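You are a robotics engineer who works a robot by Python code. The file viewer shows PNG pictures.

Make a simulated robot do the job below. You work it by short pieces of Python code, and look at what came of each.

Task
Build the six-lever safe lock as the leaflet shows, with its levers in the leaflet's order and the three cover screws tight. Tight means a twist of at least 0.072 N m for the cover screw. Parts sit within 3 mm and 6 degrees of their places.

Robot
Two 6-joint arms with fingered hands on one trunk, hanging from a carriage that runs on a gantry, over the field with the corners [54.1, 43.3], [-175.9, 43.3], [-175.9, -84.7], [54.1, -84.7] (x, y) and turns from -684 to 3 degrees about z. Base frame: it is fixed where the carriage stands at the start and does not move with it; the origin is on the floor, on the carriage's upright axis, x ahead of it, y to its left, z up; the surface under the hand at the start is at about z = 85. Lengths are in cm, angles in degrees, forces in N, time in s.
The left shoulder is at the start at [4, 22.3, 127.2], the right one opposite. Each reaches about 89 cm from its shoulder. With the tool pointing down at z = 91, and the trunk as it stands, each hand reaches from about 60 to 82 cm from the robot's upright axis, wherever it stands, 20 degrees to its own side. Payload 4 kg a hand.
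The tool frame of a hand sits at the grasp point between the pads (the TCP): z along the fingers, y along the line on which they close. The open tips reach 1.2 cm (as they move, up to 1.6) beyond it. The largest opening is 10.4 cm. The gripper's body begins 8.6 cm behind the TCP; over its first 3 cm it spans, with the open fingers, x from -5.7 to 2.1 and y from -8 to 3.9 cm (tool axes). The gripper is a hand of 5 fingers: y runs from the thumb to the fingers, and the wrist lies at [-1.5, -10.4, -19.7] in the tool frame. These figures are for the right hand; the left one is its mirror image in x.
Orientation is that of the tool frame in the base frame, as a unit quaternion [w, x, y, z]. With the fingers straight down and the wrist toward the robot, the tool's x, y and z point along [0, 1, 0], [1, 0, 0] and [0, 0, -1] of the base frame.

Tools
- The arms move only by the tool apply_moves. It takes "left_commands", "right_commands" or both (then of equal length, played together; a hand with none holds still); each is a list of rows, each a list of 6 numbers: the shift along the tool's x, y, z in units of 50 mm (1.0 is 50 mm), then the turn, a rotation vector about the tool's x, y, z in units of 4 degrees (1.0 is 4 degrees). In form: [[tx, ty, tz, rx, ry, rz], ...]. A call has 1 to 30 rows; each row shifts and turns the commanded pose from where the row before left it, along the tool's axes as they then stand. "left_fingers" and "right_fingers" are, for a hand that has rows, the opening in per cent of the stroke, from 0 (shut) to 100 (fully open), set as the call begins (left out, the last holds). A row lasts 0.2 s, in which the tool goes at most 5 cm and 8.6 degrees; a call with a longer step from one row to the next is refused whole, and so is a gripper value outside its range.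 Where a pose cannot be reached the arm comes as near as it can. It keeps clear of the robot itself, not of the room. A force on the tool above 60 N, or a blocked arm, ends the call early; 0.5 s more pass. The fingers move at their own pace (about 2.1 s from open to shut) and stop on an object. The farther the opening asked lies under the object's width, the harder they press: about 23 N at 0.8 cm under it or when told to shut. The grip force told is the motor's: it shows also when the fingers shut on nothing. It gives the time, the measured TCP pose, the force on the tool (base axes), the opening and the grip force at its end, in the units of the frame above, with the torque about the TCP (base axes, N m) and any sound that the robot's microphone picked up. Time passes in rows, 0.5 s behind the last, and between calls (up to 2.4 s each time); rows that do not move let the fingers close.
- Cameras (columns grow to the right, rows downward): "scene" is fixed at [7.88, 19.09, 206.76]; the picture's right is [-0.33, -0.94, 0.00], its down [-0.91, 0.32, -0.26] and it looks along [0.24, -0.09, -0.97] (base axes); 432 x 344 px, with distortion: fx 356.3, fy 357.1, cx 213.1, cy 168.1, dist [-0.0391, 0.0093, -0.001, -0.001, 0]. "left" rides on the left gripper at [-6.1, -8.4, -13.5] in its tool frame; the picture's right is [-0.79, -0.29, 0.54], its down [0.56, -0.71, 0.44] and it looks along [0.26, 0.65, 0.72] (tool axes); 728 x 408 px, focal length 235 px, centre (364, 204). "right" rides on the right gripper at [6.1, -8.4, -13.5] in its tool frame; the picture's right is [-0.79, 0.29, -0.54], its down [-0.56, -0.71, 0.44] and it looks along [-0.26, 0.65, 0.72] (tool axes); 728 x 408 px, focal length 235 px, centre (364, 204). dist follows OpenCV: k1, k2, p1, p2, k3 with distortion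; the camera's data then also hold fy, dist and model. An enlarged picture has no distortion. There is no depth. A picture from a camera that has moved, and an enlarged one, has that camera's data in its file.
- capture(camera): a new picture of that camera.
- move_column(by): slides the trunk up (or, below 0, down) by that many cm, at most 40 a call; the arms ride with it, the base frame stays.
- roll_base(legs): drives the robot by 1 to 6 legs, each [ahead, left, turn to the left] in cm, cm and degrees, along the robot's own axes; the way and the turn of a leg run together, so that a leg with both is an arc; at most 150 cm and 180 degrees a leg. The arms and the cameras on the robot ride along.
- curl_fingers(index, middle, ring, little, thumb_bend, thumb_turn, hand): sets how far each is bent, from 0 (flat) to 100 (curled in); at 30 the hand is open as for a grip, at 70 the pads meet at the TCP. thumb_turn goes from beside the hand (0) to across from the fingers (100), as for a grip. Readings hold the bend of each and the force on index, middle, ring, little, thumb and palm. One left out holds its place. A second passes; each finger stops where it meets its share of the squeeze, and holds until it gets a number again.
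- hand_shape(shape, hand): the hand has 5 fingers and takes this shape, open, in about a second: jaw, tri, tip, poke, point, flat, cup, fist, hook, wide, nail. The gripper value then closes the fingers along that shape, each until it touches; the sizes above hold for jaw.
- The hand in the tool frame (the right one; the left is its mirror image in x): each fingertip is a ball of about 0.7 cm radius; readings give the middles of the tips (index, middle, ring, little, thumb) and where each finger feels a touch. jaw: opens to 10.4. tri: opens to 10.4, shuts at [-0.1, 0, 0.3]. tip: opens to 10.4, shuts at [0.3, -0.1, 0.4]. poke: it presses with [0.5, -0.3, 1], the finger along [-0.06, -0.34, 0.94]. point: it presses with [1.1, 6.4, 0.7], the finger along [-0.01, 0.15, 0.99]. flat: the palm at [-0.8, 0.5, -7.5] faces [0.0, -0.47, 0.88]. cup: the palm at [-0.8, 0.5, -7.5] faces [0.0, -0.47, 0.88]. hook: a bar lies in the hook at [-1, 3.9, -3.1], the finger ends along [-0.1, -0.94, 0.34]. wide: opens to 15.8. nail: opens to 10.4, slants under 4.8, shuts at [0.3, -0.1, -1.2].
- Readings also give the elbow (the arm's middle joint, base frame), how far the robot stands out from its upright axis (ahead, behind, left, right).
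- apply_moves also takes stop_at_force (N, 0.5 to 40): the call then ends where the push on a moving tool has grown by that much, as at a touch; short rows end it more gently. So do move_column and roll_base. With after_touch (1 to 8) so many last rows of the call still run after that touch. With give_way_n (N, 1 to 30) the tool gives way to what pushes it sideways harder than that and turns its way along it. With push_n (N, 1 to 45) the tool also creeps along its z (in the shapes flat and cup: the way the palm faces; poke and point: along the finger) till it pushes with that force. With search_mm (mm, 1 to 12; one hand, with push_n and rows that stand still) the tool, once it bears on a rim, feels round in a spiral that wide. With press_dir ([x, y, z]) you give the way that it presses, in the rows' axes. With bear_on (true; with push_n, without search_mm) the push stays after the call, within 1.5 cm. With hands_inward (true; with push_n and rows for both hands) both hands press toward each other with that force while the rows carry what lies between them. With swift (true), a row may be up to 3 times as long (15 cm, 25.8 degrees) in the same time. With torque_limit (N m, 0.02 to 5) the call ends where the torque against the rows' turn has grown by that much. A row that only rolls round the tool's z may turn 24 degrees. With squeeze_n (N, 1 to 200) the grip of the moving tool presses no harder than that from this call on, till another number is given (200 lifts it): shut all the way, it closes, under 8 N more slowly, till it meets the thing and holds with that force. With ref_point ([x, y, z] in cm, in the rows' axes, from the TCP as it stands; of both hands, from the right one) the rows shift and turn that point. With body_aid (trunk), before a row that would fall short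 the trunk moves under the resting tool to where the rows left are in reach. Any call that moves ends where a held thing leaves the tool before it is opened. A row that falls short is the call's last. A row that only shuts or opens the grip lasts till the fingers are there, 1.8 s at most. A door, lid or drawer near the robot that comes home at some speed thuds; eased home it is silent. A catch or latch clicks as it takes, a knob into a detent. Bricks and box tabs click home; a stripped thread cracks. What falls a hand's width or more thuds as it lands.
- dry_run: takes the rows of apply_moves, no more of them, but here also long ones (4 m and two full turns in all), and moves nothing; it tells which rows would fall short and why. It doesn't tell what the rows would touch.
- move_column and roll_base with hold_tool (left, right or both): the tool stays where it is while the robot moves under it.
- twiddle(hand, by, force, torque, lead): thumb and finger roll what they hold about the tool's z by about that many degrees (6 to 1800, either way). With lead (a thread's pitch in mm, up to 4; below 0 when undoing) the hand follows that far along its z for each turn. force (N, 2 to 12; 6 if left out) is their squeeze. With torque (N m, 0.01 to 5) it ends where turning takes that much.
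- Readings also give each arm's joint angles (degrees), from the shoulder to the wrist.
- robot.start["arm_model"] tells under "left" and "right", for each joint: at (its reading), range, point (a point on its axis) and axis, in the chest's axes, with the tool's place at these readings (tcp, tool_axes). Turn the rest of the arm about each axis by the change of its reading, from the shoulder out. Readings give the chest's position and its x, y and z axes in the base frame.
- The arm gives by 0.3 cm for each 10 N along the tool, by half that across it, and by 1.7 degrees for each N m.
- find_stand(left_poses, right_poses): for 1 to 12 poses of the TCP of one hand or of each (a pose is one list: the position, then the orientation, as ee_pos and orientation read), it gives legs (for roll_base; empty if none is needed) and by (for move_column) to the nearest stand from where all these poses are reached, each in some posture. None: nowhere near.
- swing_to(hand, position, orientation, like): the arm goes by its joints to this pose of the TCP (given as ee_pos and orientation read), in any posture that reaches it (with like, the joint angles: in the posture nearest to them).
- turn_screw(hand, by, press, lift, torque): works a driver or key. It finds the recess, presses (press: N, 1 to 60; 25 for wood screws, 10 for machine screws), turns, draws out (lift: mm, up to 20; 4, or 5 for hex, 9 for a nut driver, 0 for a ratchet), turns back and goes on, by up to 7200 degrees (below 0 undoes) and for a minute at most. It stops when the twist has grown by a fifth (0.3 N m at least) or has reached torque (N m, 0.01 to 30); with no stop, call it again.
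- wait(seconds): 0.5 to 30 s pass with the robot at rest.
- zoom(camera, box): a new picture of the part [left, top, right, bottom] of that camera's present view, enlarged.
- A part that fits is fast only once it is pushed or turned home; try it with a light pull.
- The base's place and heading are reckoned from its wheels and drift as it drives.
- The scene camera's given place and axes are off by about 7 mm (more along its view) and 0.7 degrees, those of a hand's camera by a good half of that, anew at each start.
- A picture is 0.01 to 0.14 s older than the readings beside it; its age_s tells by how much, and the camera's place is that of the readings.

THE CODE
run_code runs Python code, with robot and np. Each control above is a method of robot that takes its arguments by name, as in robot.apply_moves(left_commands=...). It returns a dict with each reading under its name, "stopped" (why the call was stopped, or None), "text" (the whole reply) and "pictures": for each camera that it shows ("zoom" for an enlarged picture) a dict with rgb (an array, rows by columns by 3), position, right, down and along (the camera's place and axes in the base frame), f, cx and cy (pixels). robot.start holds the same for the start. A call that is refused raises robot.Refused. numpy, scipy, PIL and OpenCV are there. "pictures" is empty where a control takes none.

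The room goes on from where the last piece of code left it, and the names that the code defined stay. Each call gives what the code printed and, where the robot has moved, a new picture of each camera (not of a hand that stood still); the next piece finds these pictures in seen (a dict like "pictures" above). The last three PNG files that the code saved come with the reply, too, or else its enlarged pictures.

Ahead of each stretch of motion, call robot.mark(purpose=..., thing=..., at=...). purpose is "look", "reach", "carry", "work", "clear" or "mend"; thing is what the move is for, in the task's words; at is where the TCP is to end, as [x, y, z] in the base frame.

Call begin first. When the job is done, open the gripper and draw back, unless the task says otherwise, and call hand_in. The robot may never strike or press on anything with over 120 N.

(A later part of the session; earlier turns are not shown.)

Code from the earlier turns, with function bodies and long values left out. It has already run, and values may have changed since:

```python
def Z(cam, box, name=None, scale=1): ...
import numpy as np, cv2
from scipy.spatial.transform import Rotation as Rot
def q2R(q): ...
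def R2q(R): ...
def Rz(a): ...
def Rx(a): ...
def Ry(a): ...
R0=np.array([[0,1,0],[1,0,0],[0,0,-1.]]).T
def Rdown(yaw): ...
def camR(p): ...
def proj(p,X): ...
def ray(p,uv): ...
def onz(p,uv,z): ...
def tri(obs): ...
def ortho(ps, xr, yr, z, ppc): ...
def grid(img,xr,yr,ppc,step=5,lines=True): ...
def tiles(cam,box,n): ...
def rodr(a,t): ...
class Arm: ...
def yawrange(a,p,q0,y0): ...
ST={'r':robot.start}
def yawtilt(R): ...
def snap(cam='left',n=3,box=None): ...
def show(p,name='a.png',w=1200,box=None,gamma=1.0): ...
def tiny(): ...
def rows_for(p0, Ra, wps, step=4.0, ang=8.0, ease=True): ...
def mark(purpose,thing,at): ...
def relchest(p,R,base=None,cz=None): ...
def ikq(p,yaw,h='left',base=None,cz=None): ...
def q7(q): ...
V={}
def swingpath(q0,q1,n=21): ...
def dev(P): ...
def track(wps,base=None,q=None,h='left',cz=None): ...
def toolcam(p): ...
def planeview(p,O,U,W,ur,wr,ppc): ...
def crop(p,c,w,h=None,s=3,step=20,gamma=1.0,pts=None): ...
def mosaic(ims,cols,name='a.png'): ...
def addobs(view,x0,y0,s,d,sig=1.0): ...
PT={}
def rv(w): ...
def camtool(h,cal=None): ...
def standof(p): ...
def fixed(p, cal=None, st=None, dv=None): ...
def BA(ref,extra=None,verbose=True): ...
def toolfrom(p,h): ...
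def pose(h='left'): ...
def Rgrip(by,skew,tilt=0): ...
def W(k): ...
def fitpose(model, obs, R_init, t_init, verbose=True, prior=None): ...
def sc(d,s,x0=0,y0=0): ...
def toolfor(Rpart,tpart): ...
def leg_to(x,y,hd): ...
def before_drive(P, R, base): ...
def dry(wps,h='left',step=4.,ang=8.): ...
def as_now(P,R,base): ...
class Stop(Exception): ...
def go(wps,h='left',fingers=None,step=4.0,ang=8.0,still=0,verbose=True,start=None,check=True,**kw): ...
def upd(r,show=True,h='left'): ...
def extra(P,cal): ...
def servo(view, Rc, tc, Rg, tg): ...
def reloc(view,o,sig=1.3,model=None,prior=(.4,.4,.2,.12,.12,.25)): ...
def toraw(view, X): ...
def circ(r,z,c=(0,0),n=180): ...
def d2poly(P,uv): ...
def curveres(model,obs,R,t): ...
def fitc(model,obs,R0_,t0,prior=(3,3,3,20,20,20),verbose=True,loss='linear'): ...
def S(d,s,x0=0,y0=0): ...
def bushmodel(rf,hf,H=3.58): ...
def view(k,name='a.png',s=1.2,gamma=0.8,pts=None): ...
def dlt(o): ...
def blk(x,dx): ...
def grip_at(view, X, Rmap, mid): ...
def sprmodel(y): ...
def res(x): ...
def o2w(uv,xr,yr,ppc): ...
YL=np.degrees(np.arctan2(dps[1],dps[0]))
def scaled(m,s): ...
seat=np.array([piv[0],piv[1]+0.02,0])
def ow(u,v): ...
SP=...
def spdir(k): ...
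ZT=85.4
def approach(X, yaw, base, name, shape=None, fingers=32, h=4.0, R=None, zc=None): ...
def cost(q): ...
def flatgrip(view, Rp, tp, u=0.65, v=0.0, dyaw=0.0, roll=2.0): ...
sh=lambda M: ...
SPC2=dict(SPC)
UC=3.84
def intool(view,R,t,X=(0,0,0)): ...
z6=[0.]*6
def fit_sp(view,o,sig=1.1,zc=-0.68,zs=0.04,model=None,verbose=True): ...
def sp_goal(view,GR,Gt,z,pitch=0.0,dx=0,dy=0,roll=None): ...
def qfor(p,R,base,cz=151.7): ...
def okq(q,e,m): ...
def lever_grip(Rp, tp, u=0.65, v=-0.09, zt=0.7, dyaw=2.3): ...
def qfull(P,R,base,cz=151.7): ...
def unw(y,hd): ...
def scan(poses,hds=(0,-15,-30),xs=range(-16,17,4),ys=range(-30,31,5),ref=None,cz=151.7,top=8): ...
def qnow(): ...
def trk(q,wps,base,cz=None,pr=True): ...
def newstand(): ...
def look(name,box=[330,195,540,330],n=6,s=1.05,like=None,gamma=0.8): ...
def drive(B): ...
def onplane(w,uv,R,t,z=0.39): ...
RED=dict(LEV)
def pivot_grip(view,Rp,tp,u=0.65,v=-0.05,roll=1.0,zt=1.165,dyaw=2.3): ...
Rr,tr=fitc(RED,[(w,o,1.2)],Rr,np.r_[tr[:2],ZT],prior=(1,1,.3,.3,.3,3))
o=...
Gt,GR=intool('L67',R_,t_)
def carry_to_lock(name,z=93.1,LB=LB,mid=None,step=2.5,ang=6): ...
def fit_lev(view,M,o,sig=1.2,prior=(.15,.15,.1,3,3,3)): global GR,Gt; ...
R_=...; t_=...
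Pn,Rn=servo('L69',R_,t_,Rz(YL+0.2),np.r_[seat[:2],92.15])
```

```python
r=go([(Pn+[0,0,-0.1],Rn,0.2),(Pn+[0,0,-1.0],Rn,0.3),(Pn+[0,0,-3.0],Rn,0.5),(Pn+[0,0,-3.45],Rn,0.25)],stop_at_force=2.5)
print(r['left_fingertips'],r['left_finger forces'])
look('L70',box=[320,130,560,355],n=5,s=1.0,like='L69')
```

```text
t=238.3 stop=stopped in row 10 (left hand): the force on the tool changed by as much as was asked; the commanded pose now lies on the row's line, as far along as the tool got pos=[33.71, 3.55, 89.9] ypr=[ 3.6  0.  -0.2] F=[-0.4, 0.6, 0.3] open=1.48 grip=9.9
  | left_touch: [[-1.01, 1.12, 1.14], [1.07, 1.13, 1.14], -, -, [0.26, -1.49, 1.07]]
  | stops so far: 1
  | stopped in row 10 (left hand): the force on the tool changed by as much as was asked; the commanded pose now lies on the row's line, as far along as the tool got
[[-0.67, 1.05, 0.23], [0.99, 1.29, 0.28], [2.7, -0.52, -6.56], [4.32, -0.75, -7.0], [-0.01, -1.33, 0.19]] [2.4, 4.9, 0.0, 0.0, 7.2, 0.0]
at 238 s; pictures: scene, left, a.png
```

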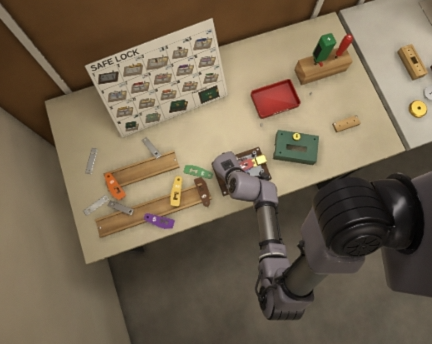

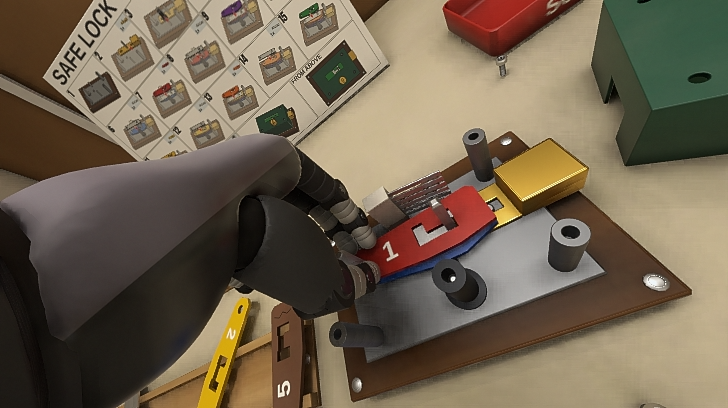

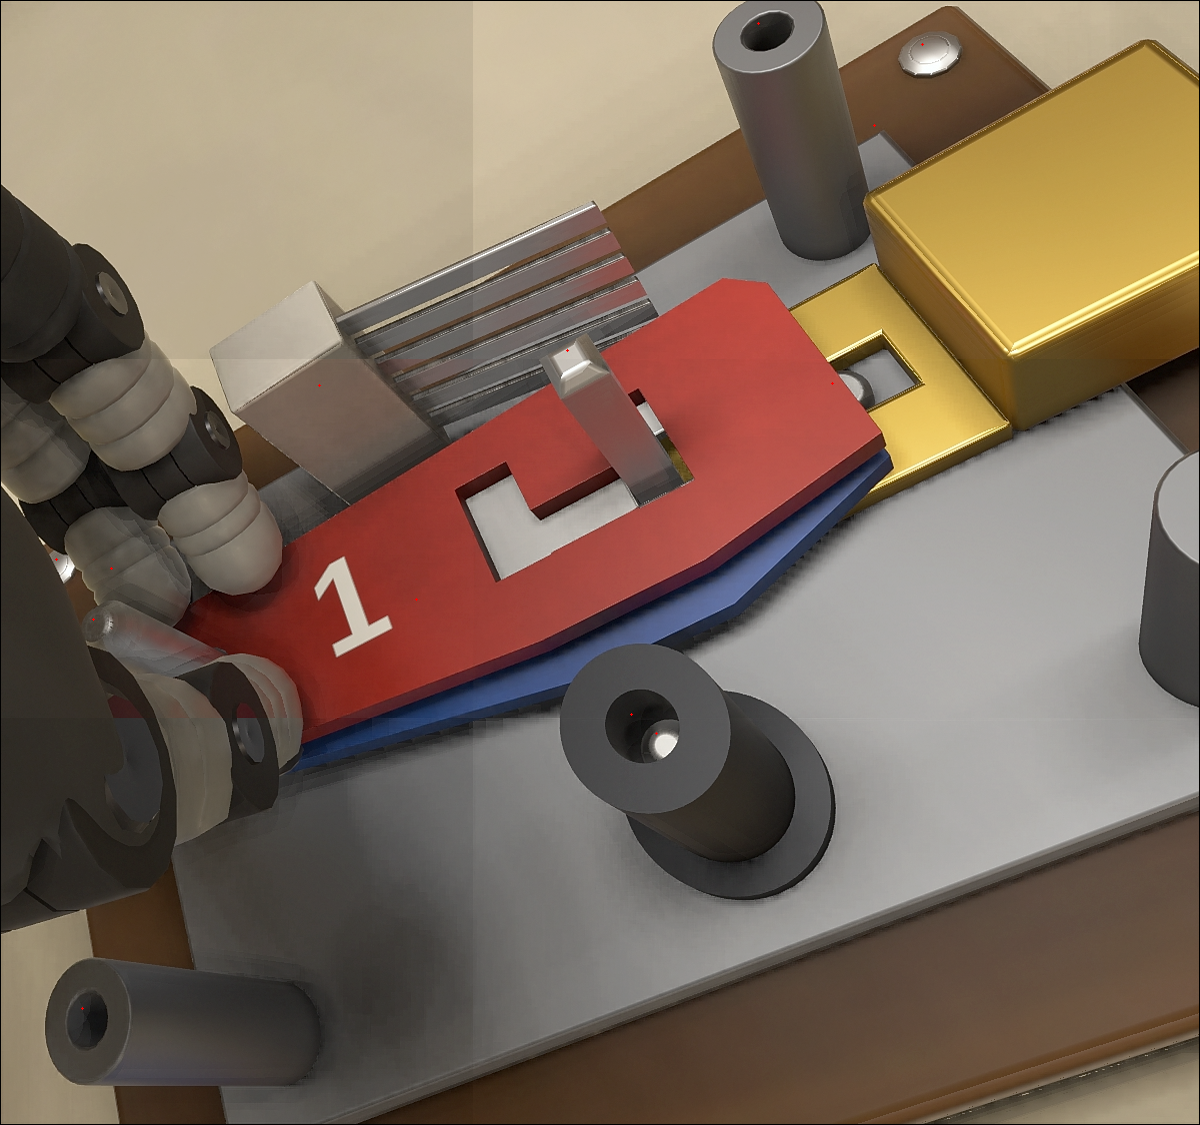

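```python
reloc('L70',dict(bushtop=(644,727),PL=(88,1020),PF=(768,32),wFR=(930,53),cFR=(881,134),stump=(571,359)))
R_,t_=fit_lev('L70',RED,dict(t1=(723,278),t2=(768,282),t3=(882,432),g2=(640,388),g1=(694,479),g3=(498,581),g4=(456,490),edge=[(285,545),(520,404)]))
```

```text
reloc L70 [ 0.262  0.025  0.086 -0.017 -0.026 -0.165] px [3.  0.7 0.6 1.5 0.5 4.6]
t [33.801  4.157 88.773] ypr [-89.768   0.394   0.213] rms 1.12 max 2.3 sd [0.03 0.01 0.06 0.46 0.63 0.25]
in tool [ 0.67 -0.16  1.1 ] [-93.2   0.6   0.1]
at 238 s; pictures: none, as the robot has not moved
```

```python
def sp_pose(k):
    h,t=SP[k]; d=(t-h)/np.linalg.norm(t-h); return Rz(np.degrees(np.arctan2(d[1],d[0]))),np.r_[h,ZT]
Rs,ts=sp_pose('S5'); yaw=Rot.from_matrix(Rs).as_euler('ZYX',degrees=True)[0]+92
com=Rs@[UC,0,0]+ts; Rg=Rdown(yaw); Pg=com-Rg@[-0.25,-0.05,-0.87]; B=(12,20,-15)
print(Pg,yaw); b=ST['r']['robot x, y, heading']; p,R=pose()
q=trk(qnow(),[(p+[0,0,4.6],R),(p+[1,1,5.8],Rdown(15))],b)
q=trk(q,[(Pg+[0,0,4],Rg),(Pg,Rg)],B)
mark('clear','red lever',p+[0,0,5.8])
r=upd(robot.apply_moves(left_commands=[z6]*2,left_fingers=23)); print(r['left_fingertips'],r['left_finger forces'])
r=go([(p+[0,0,0.6],R,0.6),(p+[0,0,4.2],R,1.8),(p+[1,1,5.8],Rdown(15),2.5)])
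V['S25']=snap('scene',6,box=[205,140,277,197]); show(V['S25'],'b.png',w=900,gamma=0.8)
look('L71',box=[320,160,560,385],n=5,s=1.0,like='L69')
```

```text
[54.075 48.17  84.53 ] 62.88013877707527
q [-33.  12. 112. -16. -50.  47.] margin 31 J2min 12 err 0.00 ymax 9 maxstep 6
q [ -9.   2.  72. -40. -61.  98.] margin 24 J2min 1 err 0.00 ymax 49 maxstep 8
t=239.6 stop=None pos=[33.72, 3.56, 89.89] ypr=[ 3.4 -0.2 -0.3] F=[-0.22, 0.03, 0.42] open=2.45 grip=0.0
  | stops so far: 1
[[-0.7, 1.82, 0.41], [0.99, 1.87, 0.36], [2.61, -0.72, -5.52], [4.17, -0.97, -6.14], [0.07, -2.06, 0.31]] [0.1, 0.1, 0.0, 0.0, 0.0, 0.0]
t=241.2 stop=None pos=[34.95, 4.56, 95.51] ypr=[15.  -0.1 -0.3] F=[-1.1, 0.3, -0.4] open=2.34 grip=0.0
  | stops so far: 1
at 241 s; pictures: scene, left, b.png, a.png
```

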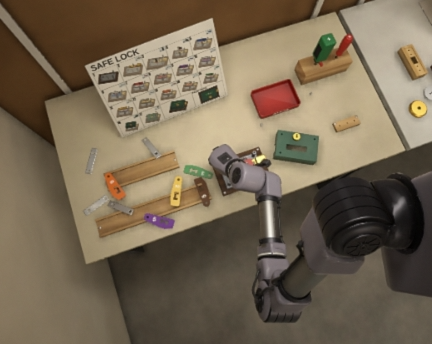

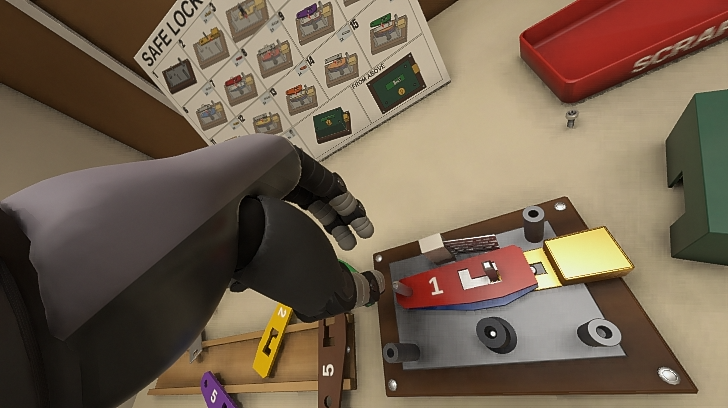

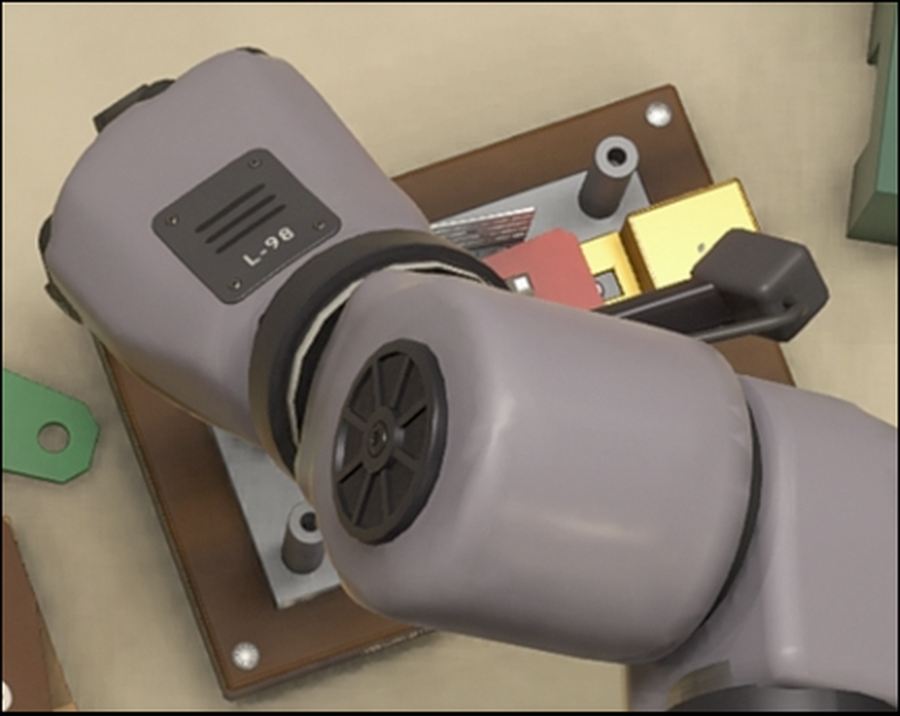

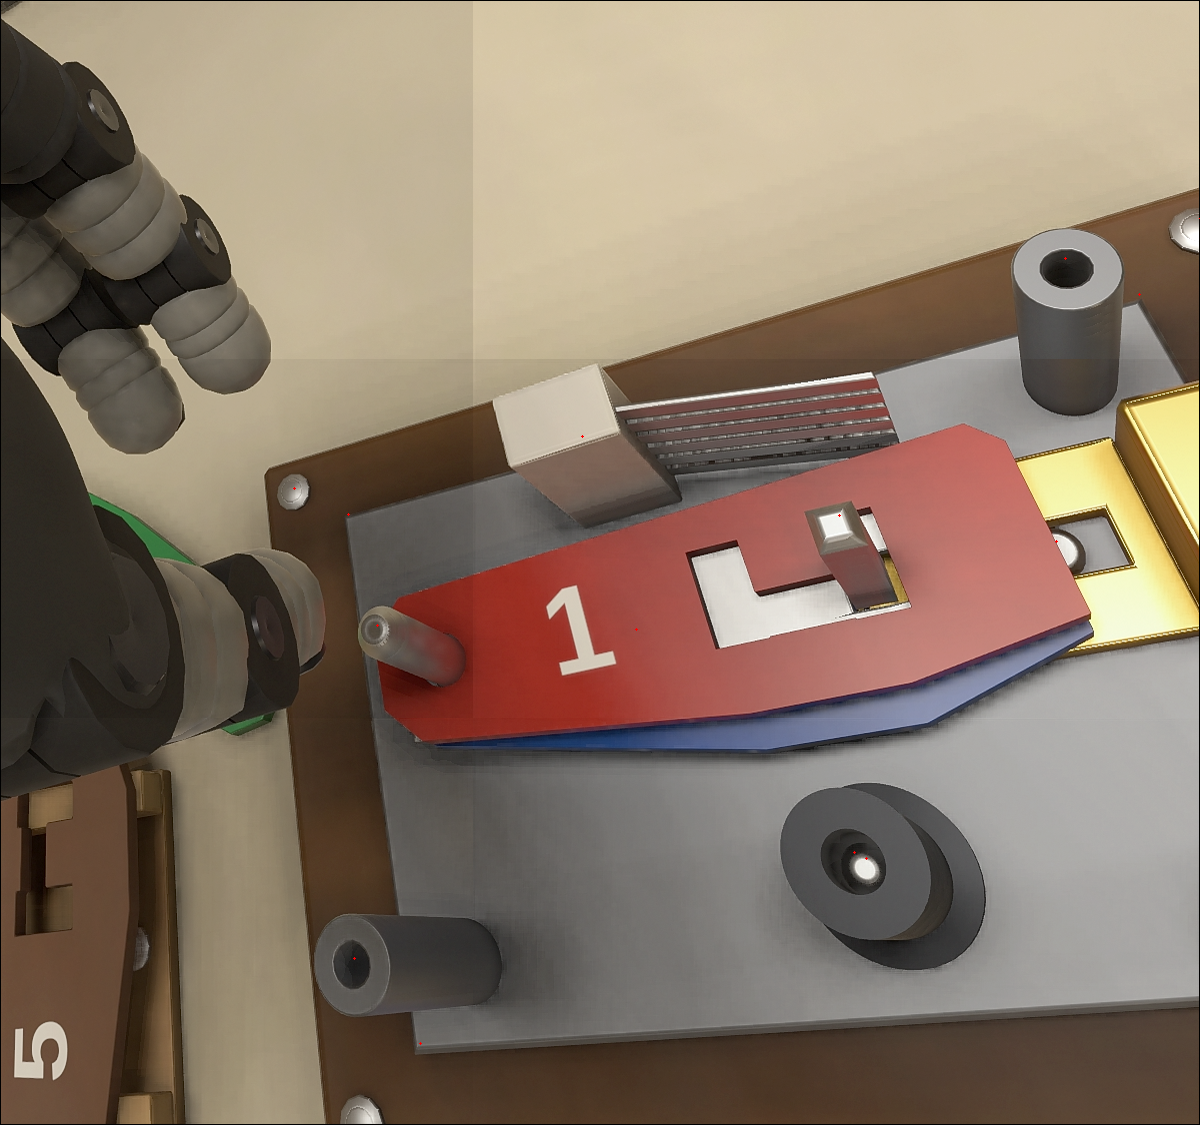

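```python
MIDS=[-0.03,-0.15,-0.72]
yaw=Rot.from_matrix(Rs).as_euler('ZYX',degrees=True)[0]+95; Rg=Rdown(yaw); Pg=com-Rg@MIDS
mark('reach','spacer',Pg)
upd(robot.hand_shape(shape='nail',hand='left'),False)
drive(B)
r=go([(Pg+[-0.5,0,4.5],Rdown(yaw-8),3),(Pg+[0,0,1.6],Rg,1.2)],fingers=30,still=1); print(r['left_fingertips'])
look('L72')
```

```text
t=245.1 stop=None pos=[49.45, 48.61, 95.47] ypr=[15.4 -0.3 -0.4] F=[-0.1, -0.5, 0.2] open=9.55 grip=0.1
  | stops so far: 1
base [11.37, 20.09, -14.7]
t=247.4 stop=None pos=[54.3, 48.0, 86.16] ypr=[65.9  0.4 -0.1] F=[-0.7, 0.3, 0.0] open=3.14 grip=0.1
  | stops so far: 1
[[-0.76, 2.2, -1.14], [0.98, -0.43, -4.7], [2.6, -0.82, -5.58], [4.17, -0.97, -6.14], [-0.11, -2.35, -1.33]]
at 247 s; pictures: scene, right, left, a.png
```

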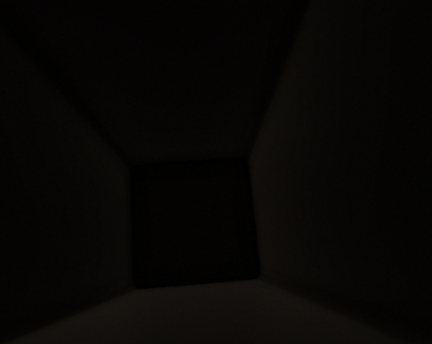

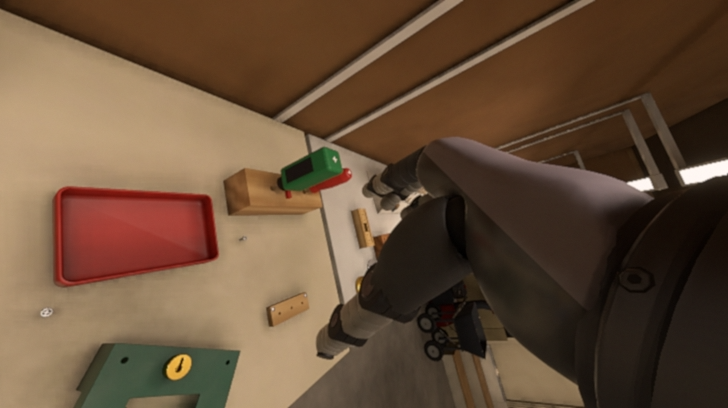

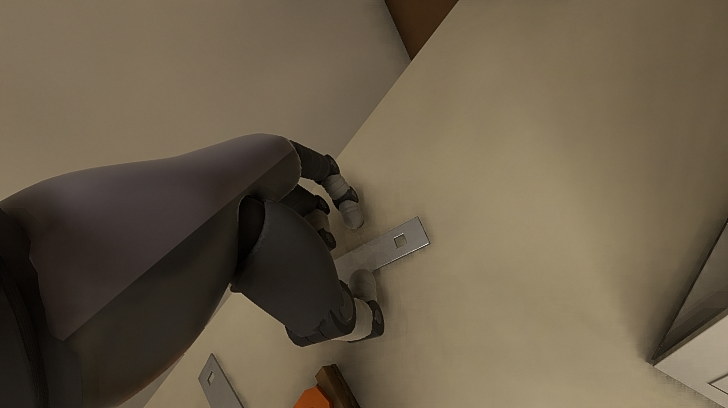

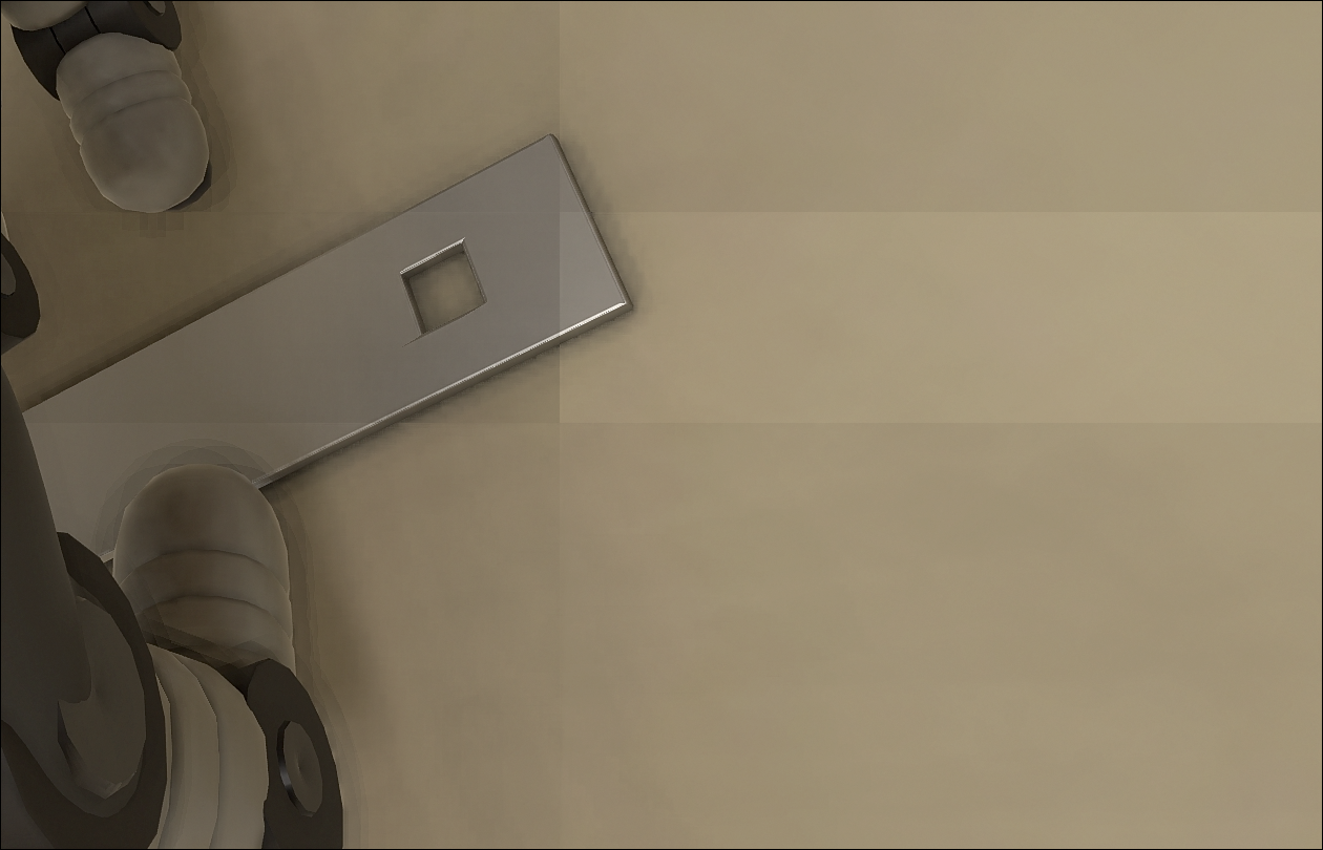

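```python
o=S(dict(b=(553,134),d=(628,303),q1=(400,273),q2=(465,238),q3=(487,301),q4=(422,336),near=[(300,463),(500,365)],far=[(100,372),(400,214)]),1.05)
Rs,ts=fitc(SPC2,[(W('L72'),o,1.3)],Rs,ts,prior=(2,2,.15,.15,.15,10))
print(intool('L72',Rs,ts,[UC,0,0])[0])
def nail_pick(view,Rs,ts,dyaw=5):
    com=Rs@[UC,0,0]+ts; yaw=Rot.from_matrix(Rs).as_euler('ZYX',degrees=True)[0]+90+dyaw
    Pg,Rg=grip_at(view,com,Rdown(yaw),MIDS); print('Pg',Pg)
    r=go([(Pg+[0,0,0.5],Rg,0.55),(Pg+[0,0,-0.6],Rg,0.22)],stop_at_force=2.5)
    print(r['left_finger forces'])
    if not r['stopped']: raise Stop('no touch')
    r=upd(robot.apply_moves(left_commands=[z6]*2,push_n=3),False)
    r=upd(robot.apply_moves(left_commands=[z6]*7,left_fingers=0,squeeze_n=5,push_n=3)); print(r['left_fingertips'],r['left_finger forces'])
    if not(1.2<r['left_opening']<2.1): raise Stop('odd opening')
    p,R=pose(); mark('carry','spacer',[33.7,0.3,92])
    r=go([(p+[0,0,2.4],R,0.8)],still=1); print(r['left_fingertips'],r['left_finger forces'])
nail_pick('L72',Rs,ts)
look('L73')
```

```text
t [50.643 50.24  85.23 ] ypr [-29.312   0.014  -0.026] rms 0.94 max 2.1 sd [0.01 0.04 0.06 0.15 0.15 0.18]
[0.249 0.249 1.03 ]
Pg [54.026 48.509 84.509]
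t=249.3 stop=stopped in row 7 (left hand): the force on the tool changed by as much as was asked; the commanded pose now lies on the row's line, as far along as the tool got pos=[54.27, 48.29, 84.41] ypr=[65.9 -0.1  0. ] F=[0.2, -0.7, -0.1] open=3.14 grip=0.1
  | left_touch: [[-1.06, 1.69, -0.54], -, -, -, -]
  | stops so far: 1
  | stopped in row 7 (left hand): the force on the tool changed by as much as was asked; the commanded pose now lies on the row's line, as far along as the tool got
[0.5, 0.0, 0.0, 0.0, 0.1, 0.1]
t=252.0 stop=None pos=[54.11, 48.41, 84.6] ypr=[65.9 -0.1  0. ] F=[0.32, -0.11, 3.41] open=1.61 grip=5.5
  | left_touch: [[-0.52, 0.77, -0.57], -, -, -, [0.09, -1.29, -0.57]]
  | stops so far: 1
[[-0.64, 1.31, -1.25], [1.01, -0.35, -5.49], [2.55, -0.66, -6.3], [4.2, -0.85, -6.84], [-0.17, -1.91, -1.31]] [5.4, 0.0, 0.0, 0.1, 6.9, 0.1]
t=253.3 stop=None pos=[53.91, 48.45, 86.67] ypr=[65.9 -0.1  0. ] F=[0.3, 0.3, 0.2] open=1.46 grip=5.0
  | left_touch: [[-0.19, 0.76, -0.64], -, -, -, [0.22, -1.32, -0.59]]
  | stops so far: 1
[[-0.69, 1.19, -1.26], [0.98, -0.36, -5.72], [2.66, -0.4, -6.36], [4.28, -0.86, -7.01], [0.05, -1.96, -1.26]] [4.1, 0.1, 0.0, 0.0, 4.1, 0.1]
at 253 s; pictures: scene, left, a.png
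```

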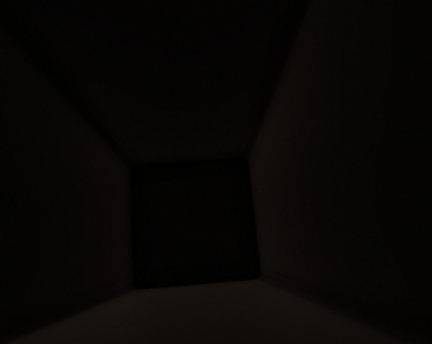

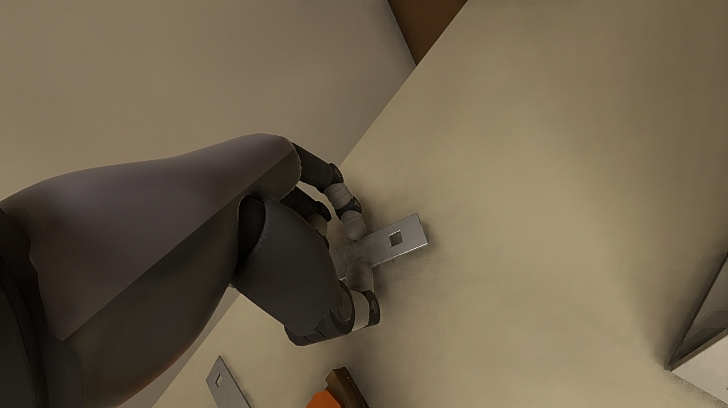

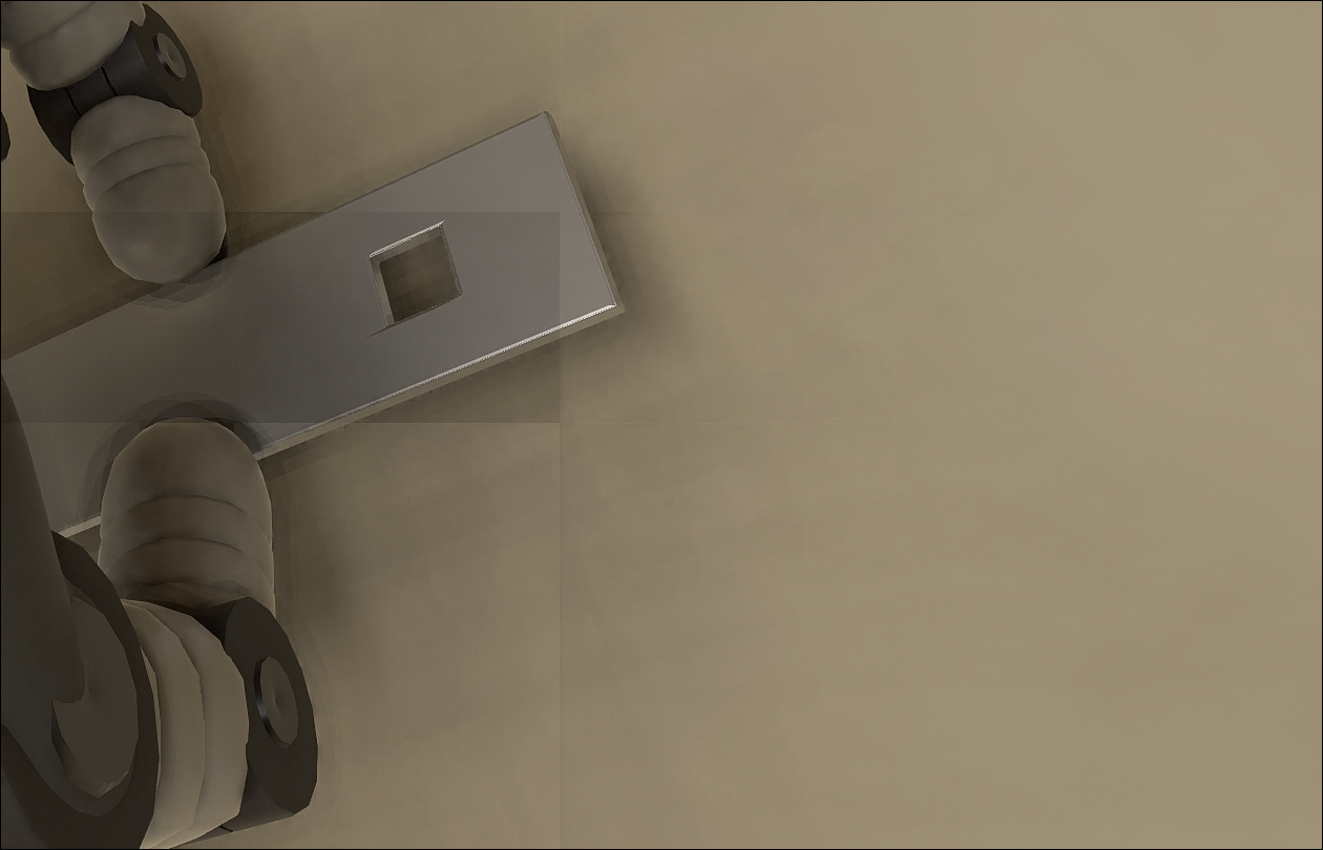

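```python
o=S(dict(b=(547,111),d=(617,305),q1=(369,257),q2=(443,221),q3=(463,293),q4=(387,329),near=[(300,438),(500,354)],far=[(100,316),(400,178)]),1.05)
GR,Gt=fit_sp('L73',o,zs=0.06); fit_sp('L73',o,zs=1);
```

```text
L73 com in tool [ 0.01 -0.23 -0.67] ypr [-98.6   0.6  -0.4] rms 1.45
L73 com in tool [ 0.02 -0.22 -0.65] ypr [-98.7   0.6  -0.3] rms 1.45
at 253 s; pictures: none, as the robot has not moved
```

```python
carry_to_lock('spacer',z=93.3,step=1.5,ang=7)
look('L74',box=[320,175,560,400],n=5,s=1.0)
```

```text
q [-30.   3. 107. -18. -43.  36.] margin 23 J2min 0 err 0.00 ymax 46 maxstep 9
t=256.1 stop=None pos=[48.47, 43.6, 92.65] ypr=[ 8.9 -0.2 -0.6] F=[0.0, -0.3, -1.3] open=1.46 grip=4.6
  | left_touch: [[-0.18, 0.81, -0.56], -, -, -, [0.33, -1.29, -0.54]]
  | stops so far: 1
[4.1, 0.1, 0.1, 0.0, 4.0, 0.0]
t=258.6 stop=None pos=[33.98, -0.18, 92.6] ypr=[ 8.7 -0.1 -0.8] F=[-0.1, -0.9, 0.3] open=1.41 grip=4.7
  | left_touch: [[-0.15, 0.91, -0.52], -, -, -, [0.29, -1.26, -0.57]]
  | stops so far: 1
base [-3.23, -23.28, -15.4]
[[-0.72, 1.24, -1.13], [0.98, -0.36, -5.72], [2.66, -0.4, -6.36], [4.28, -0.86, -7.01], [-0.1, -1.78, -1.18]] [3.7, 0.0, 0.1, 0.0, 3.7, 0.1]
at 259 s; pictures: scene, right, left, a.png
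```

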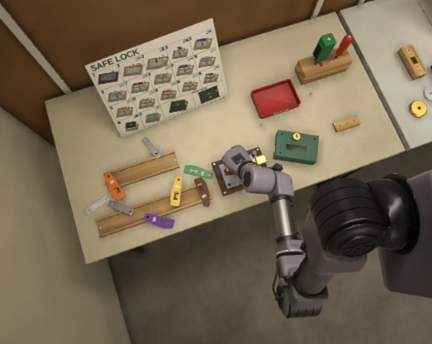

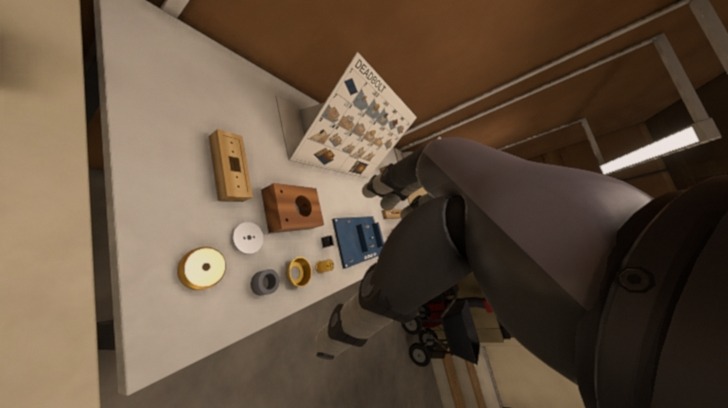

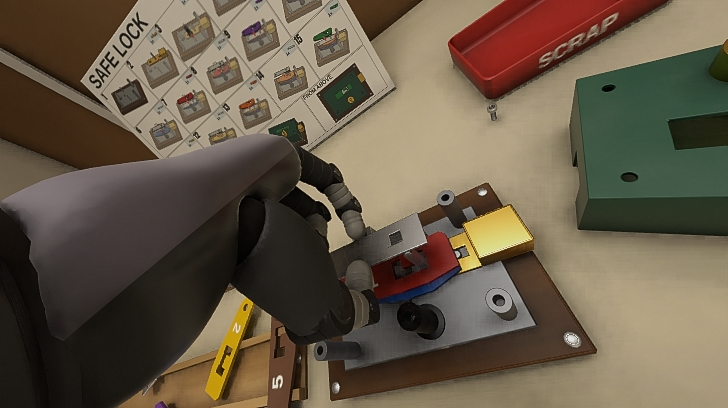

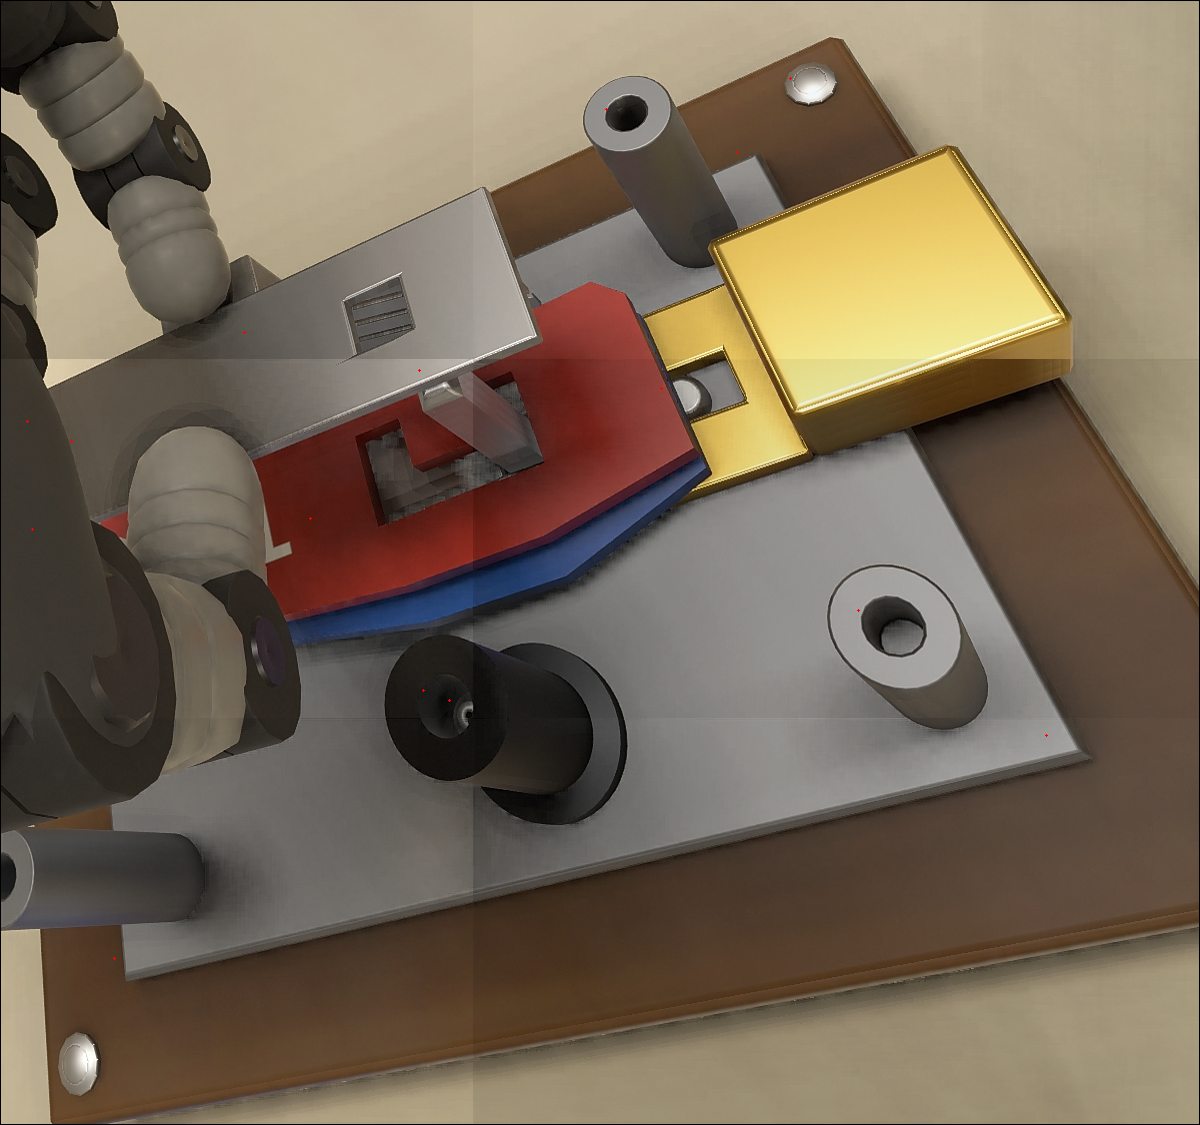

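```python
reloc('L74',dict(bushtop=(445,707),PF=(627,113),PN=(894,626),cNL=(126,976),wNL=(79,1063),wFR=(811,83),cFR=(758,156),cNR=(1081,750),stump=(438,390)))
o=dict(b=(485,187),d=(538,336),q1=(342,300),q2=(402,274),q3=(416,328),q4=(356,355),near=[(280,443),(450,373)],far=[(280,278),(400,224)])
GR,Gt=fit_sp('L74',o,zs=0.05)
Pn,Rn=sp_goal('L74',GR,Gt,92.15,pitch=-2); print(Pn,yawtilt(Rn))
r=go([(Pn,Rn,0.55)],ang=2.5,still=1)
look('L75',box=[320,175,560,400],n=5,s=1.0,like='L74')
```

```text
reloc L74 [ 0.257  0.222 -0.02   0.054  0.07  -0.089] px [0.4 2.  2.3 2.2 2.4 1.  1.6 2.1 9.3]
L74 com in tool [ 0.02 -0.16 -0.67] ypr [-98.4   1.8  -2.5] rms 1.04
now [34.03  4.13 93.47] [-89.8   1.2  -2.1]
[33.621  0.038 91.634] [ 8.552  0.122 -3.857]
t=259.8 stop=None pos=[33.71, 0.25, 91.55] ypr=[ 8.7  0.4 -4.1] F=[-0.1, -0.8, 0.2] open=1.45 grip=5.1
  | left_touch: [[-0.19, 0.97, -0.43], -, -, -, [-0.01, -1.32, -0.56]]
  | stops so far: 1
at 260 s; pictures: scene, left, a.png
```

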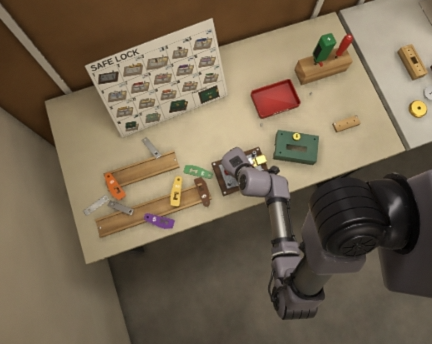

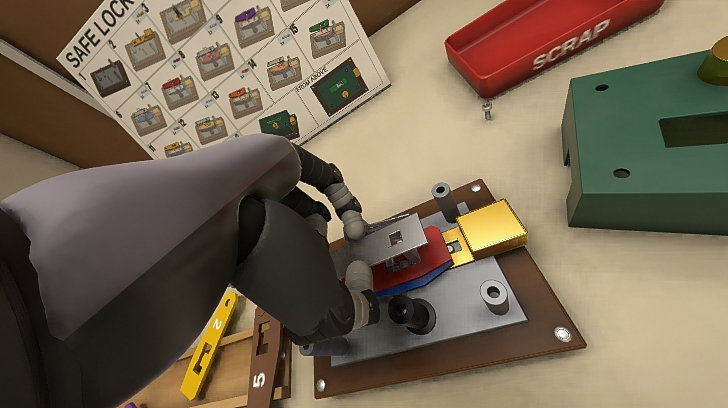

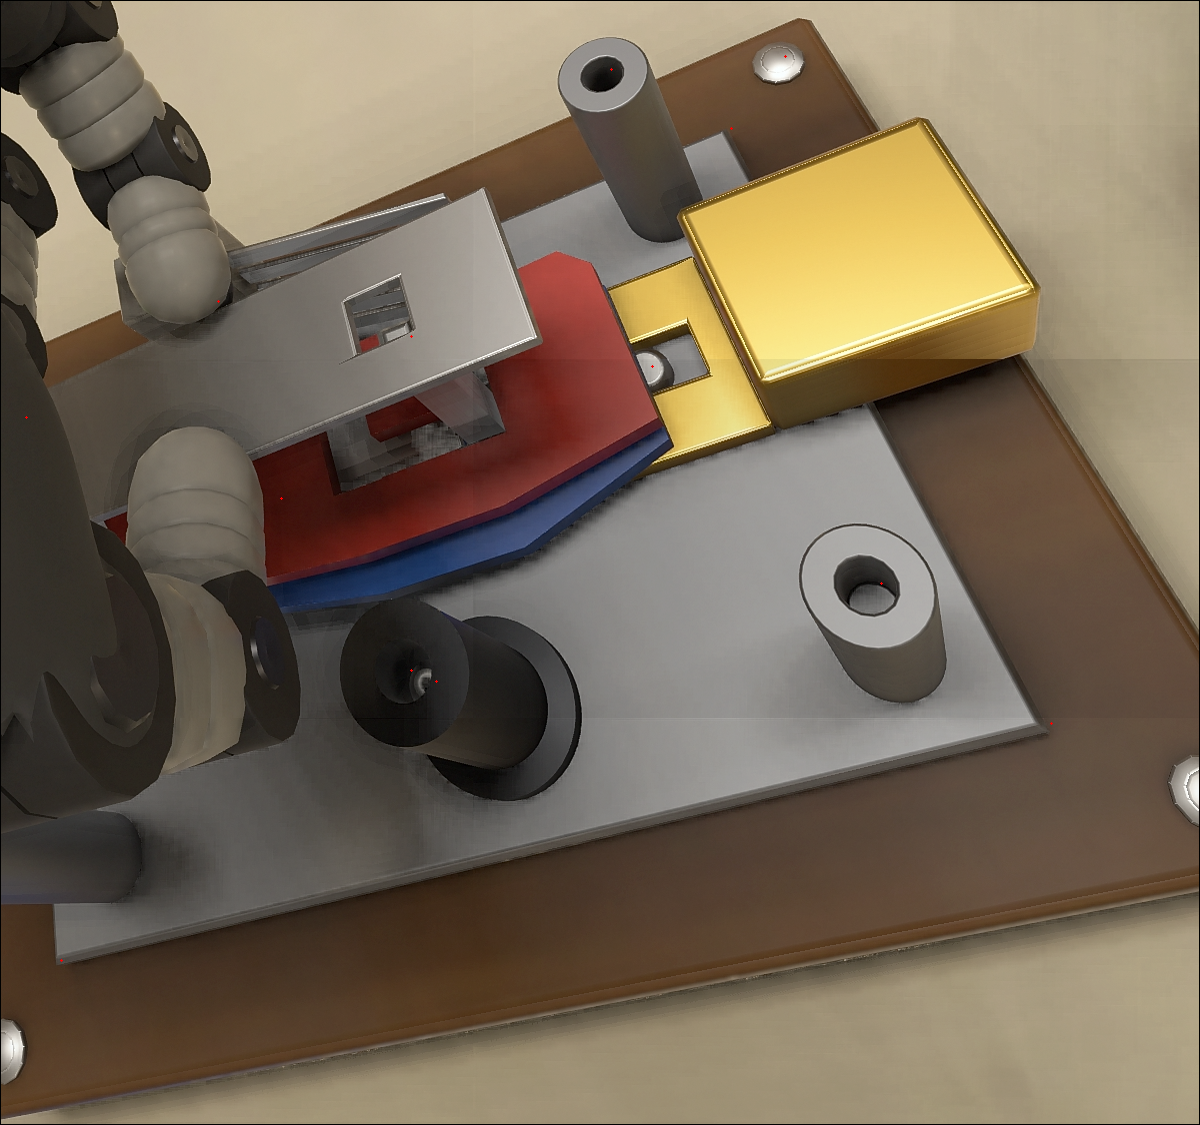

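```python
reloc('L74',dict(bushtop=(445,707),PF=(627,113),PN=(894,626),cNL=(126,976),wNL=(79,1063),wFR=(811,83),cFR=(758,156),cNR=(1081,750)))
reloc('L75',dict(bushtop=(404,673),PF=(602,73),PN=(867,585),cNL=(58,961),wFR=(778,63),cFR=(725,132),cNR=(1038,725)))
reloc('L71',dict(bushtop=(855,862),PL=(352,964),PF=(1066,268),cNL=(416,1050),wFL=(293,492),cFL=(348,518),cFR=(1139,304)))
print('stump',onz(W('L74'),(438,390),91.78),onz(W('L71'),(836,527),91.78),'piv',onz(W('L71'),(375,628),91.85))
print(tri([(W('L74'),(438,390)),(W('L71'),(836,527))]))
o=dict(b=(485,188),d=(538,339),q1=(342,301),q2=(402,274),q3=(415,331),q4=(355,357),near=[(280,444),(450,376)],far=[(280,279),(400,225)])
GR,Gt=fit_sp('L75',o,zs=0.05)
Pn,Rn=sp_goal('L75',GR,Gt,92.15,pitch=-2); print(Pn-pose()[0],yawtilt(Rn))
w=W('L75'); R_=w['tR']@GR; t_=w['tp']+w['tR']@Gt; print('sq',R_@[6.755,0,0]+t_)
```

```text
reloc L74 [ 0.242  0.237 -0.038  0.012 -0.012 -0.07 ] px [1.2 0.9 0.4 2.  1.9 1.3 0.8 1.1]
reloc L75 [ 0.234  0.096  0.054  0.061 -0.031 -0.123] px [1.7 2.  1.  0.5 1.7 1.7 0.8]
reloc L71 [ 0.202 -0.01   0.06  -0.104 -0.045  0.04 ] px [2.  0.7 0.9 1.4 0.2 1.6 1.1]
stump [[33.578 -2.553 91.78 ]] [[33.687 -2.564 91.78 ]] piv [[33.755  4.129 91.85 ]]
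(array([33.689, -2.53 , 91.628]), [0.04723840060605616, 0.047238400606047296])
L75 com in tool [ 0.01 -0.17 -0.68] ypr [-99.    1.1  -2.1] rms 1.05
now [33.76  4.13 92.15] [-90.5  -2.9  -1.7]
[-0.013  0.014 -0.063] [ 9.16   0.091 -3.19 ]
sq [33.699 -2.613 92.495]
at 260 s; pictures: none, as the robot has not moved
```

```python
Pn,Rn=sp_goal('L75',GR,Gt,91.33,pitch=-1.5,dx=-0.02,dy=0.02)
r=go([(Pn,Rn,0.25)],ang=1.0,stop_at_force=2.0)
print(r['left_fingertips'],r['left_finger forces'])
look('L76',box=[320,175,560,400],n=5,s=1.0,like='L75')
```

```text
now [33.76  4.13 92.15] [-90.5  -2.9  -1.7]
t=260.9 stop=None pos=[33.6, 0.22, 90.6] ypr=[ 9.3  0.1 -2.8] F=[1.2, -0.6, -0.2] open=1.47 grip=4.7
  | left_touch: [[-0.3, 0.9, -0.64], -, -, -, [-0.22, -1.39, -0.61]]
  | stops so far: 1
[[-0.69, 1.22, -1.21], [0.98, -0.36, -5.72], [2.66, -0.4, -6.36], [4.28, -0.86, -7.01], [0.04, -1.72, -1.27]] [5.6, 0.1, 0.0, 0.1, 4.1, 0.0]
at 261 s; pictures: scene, left, a.png
```

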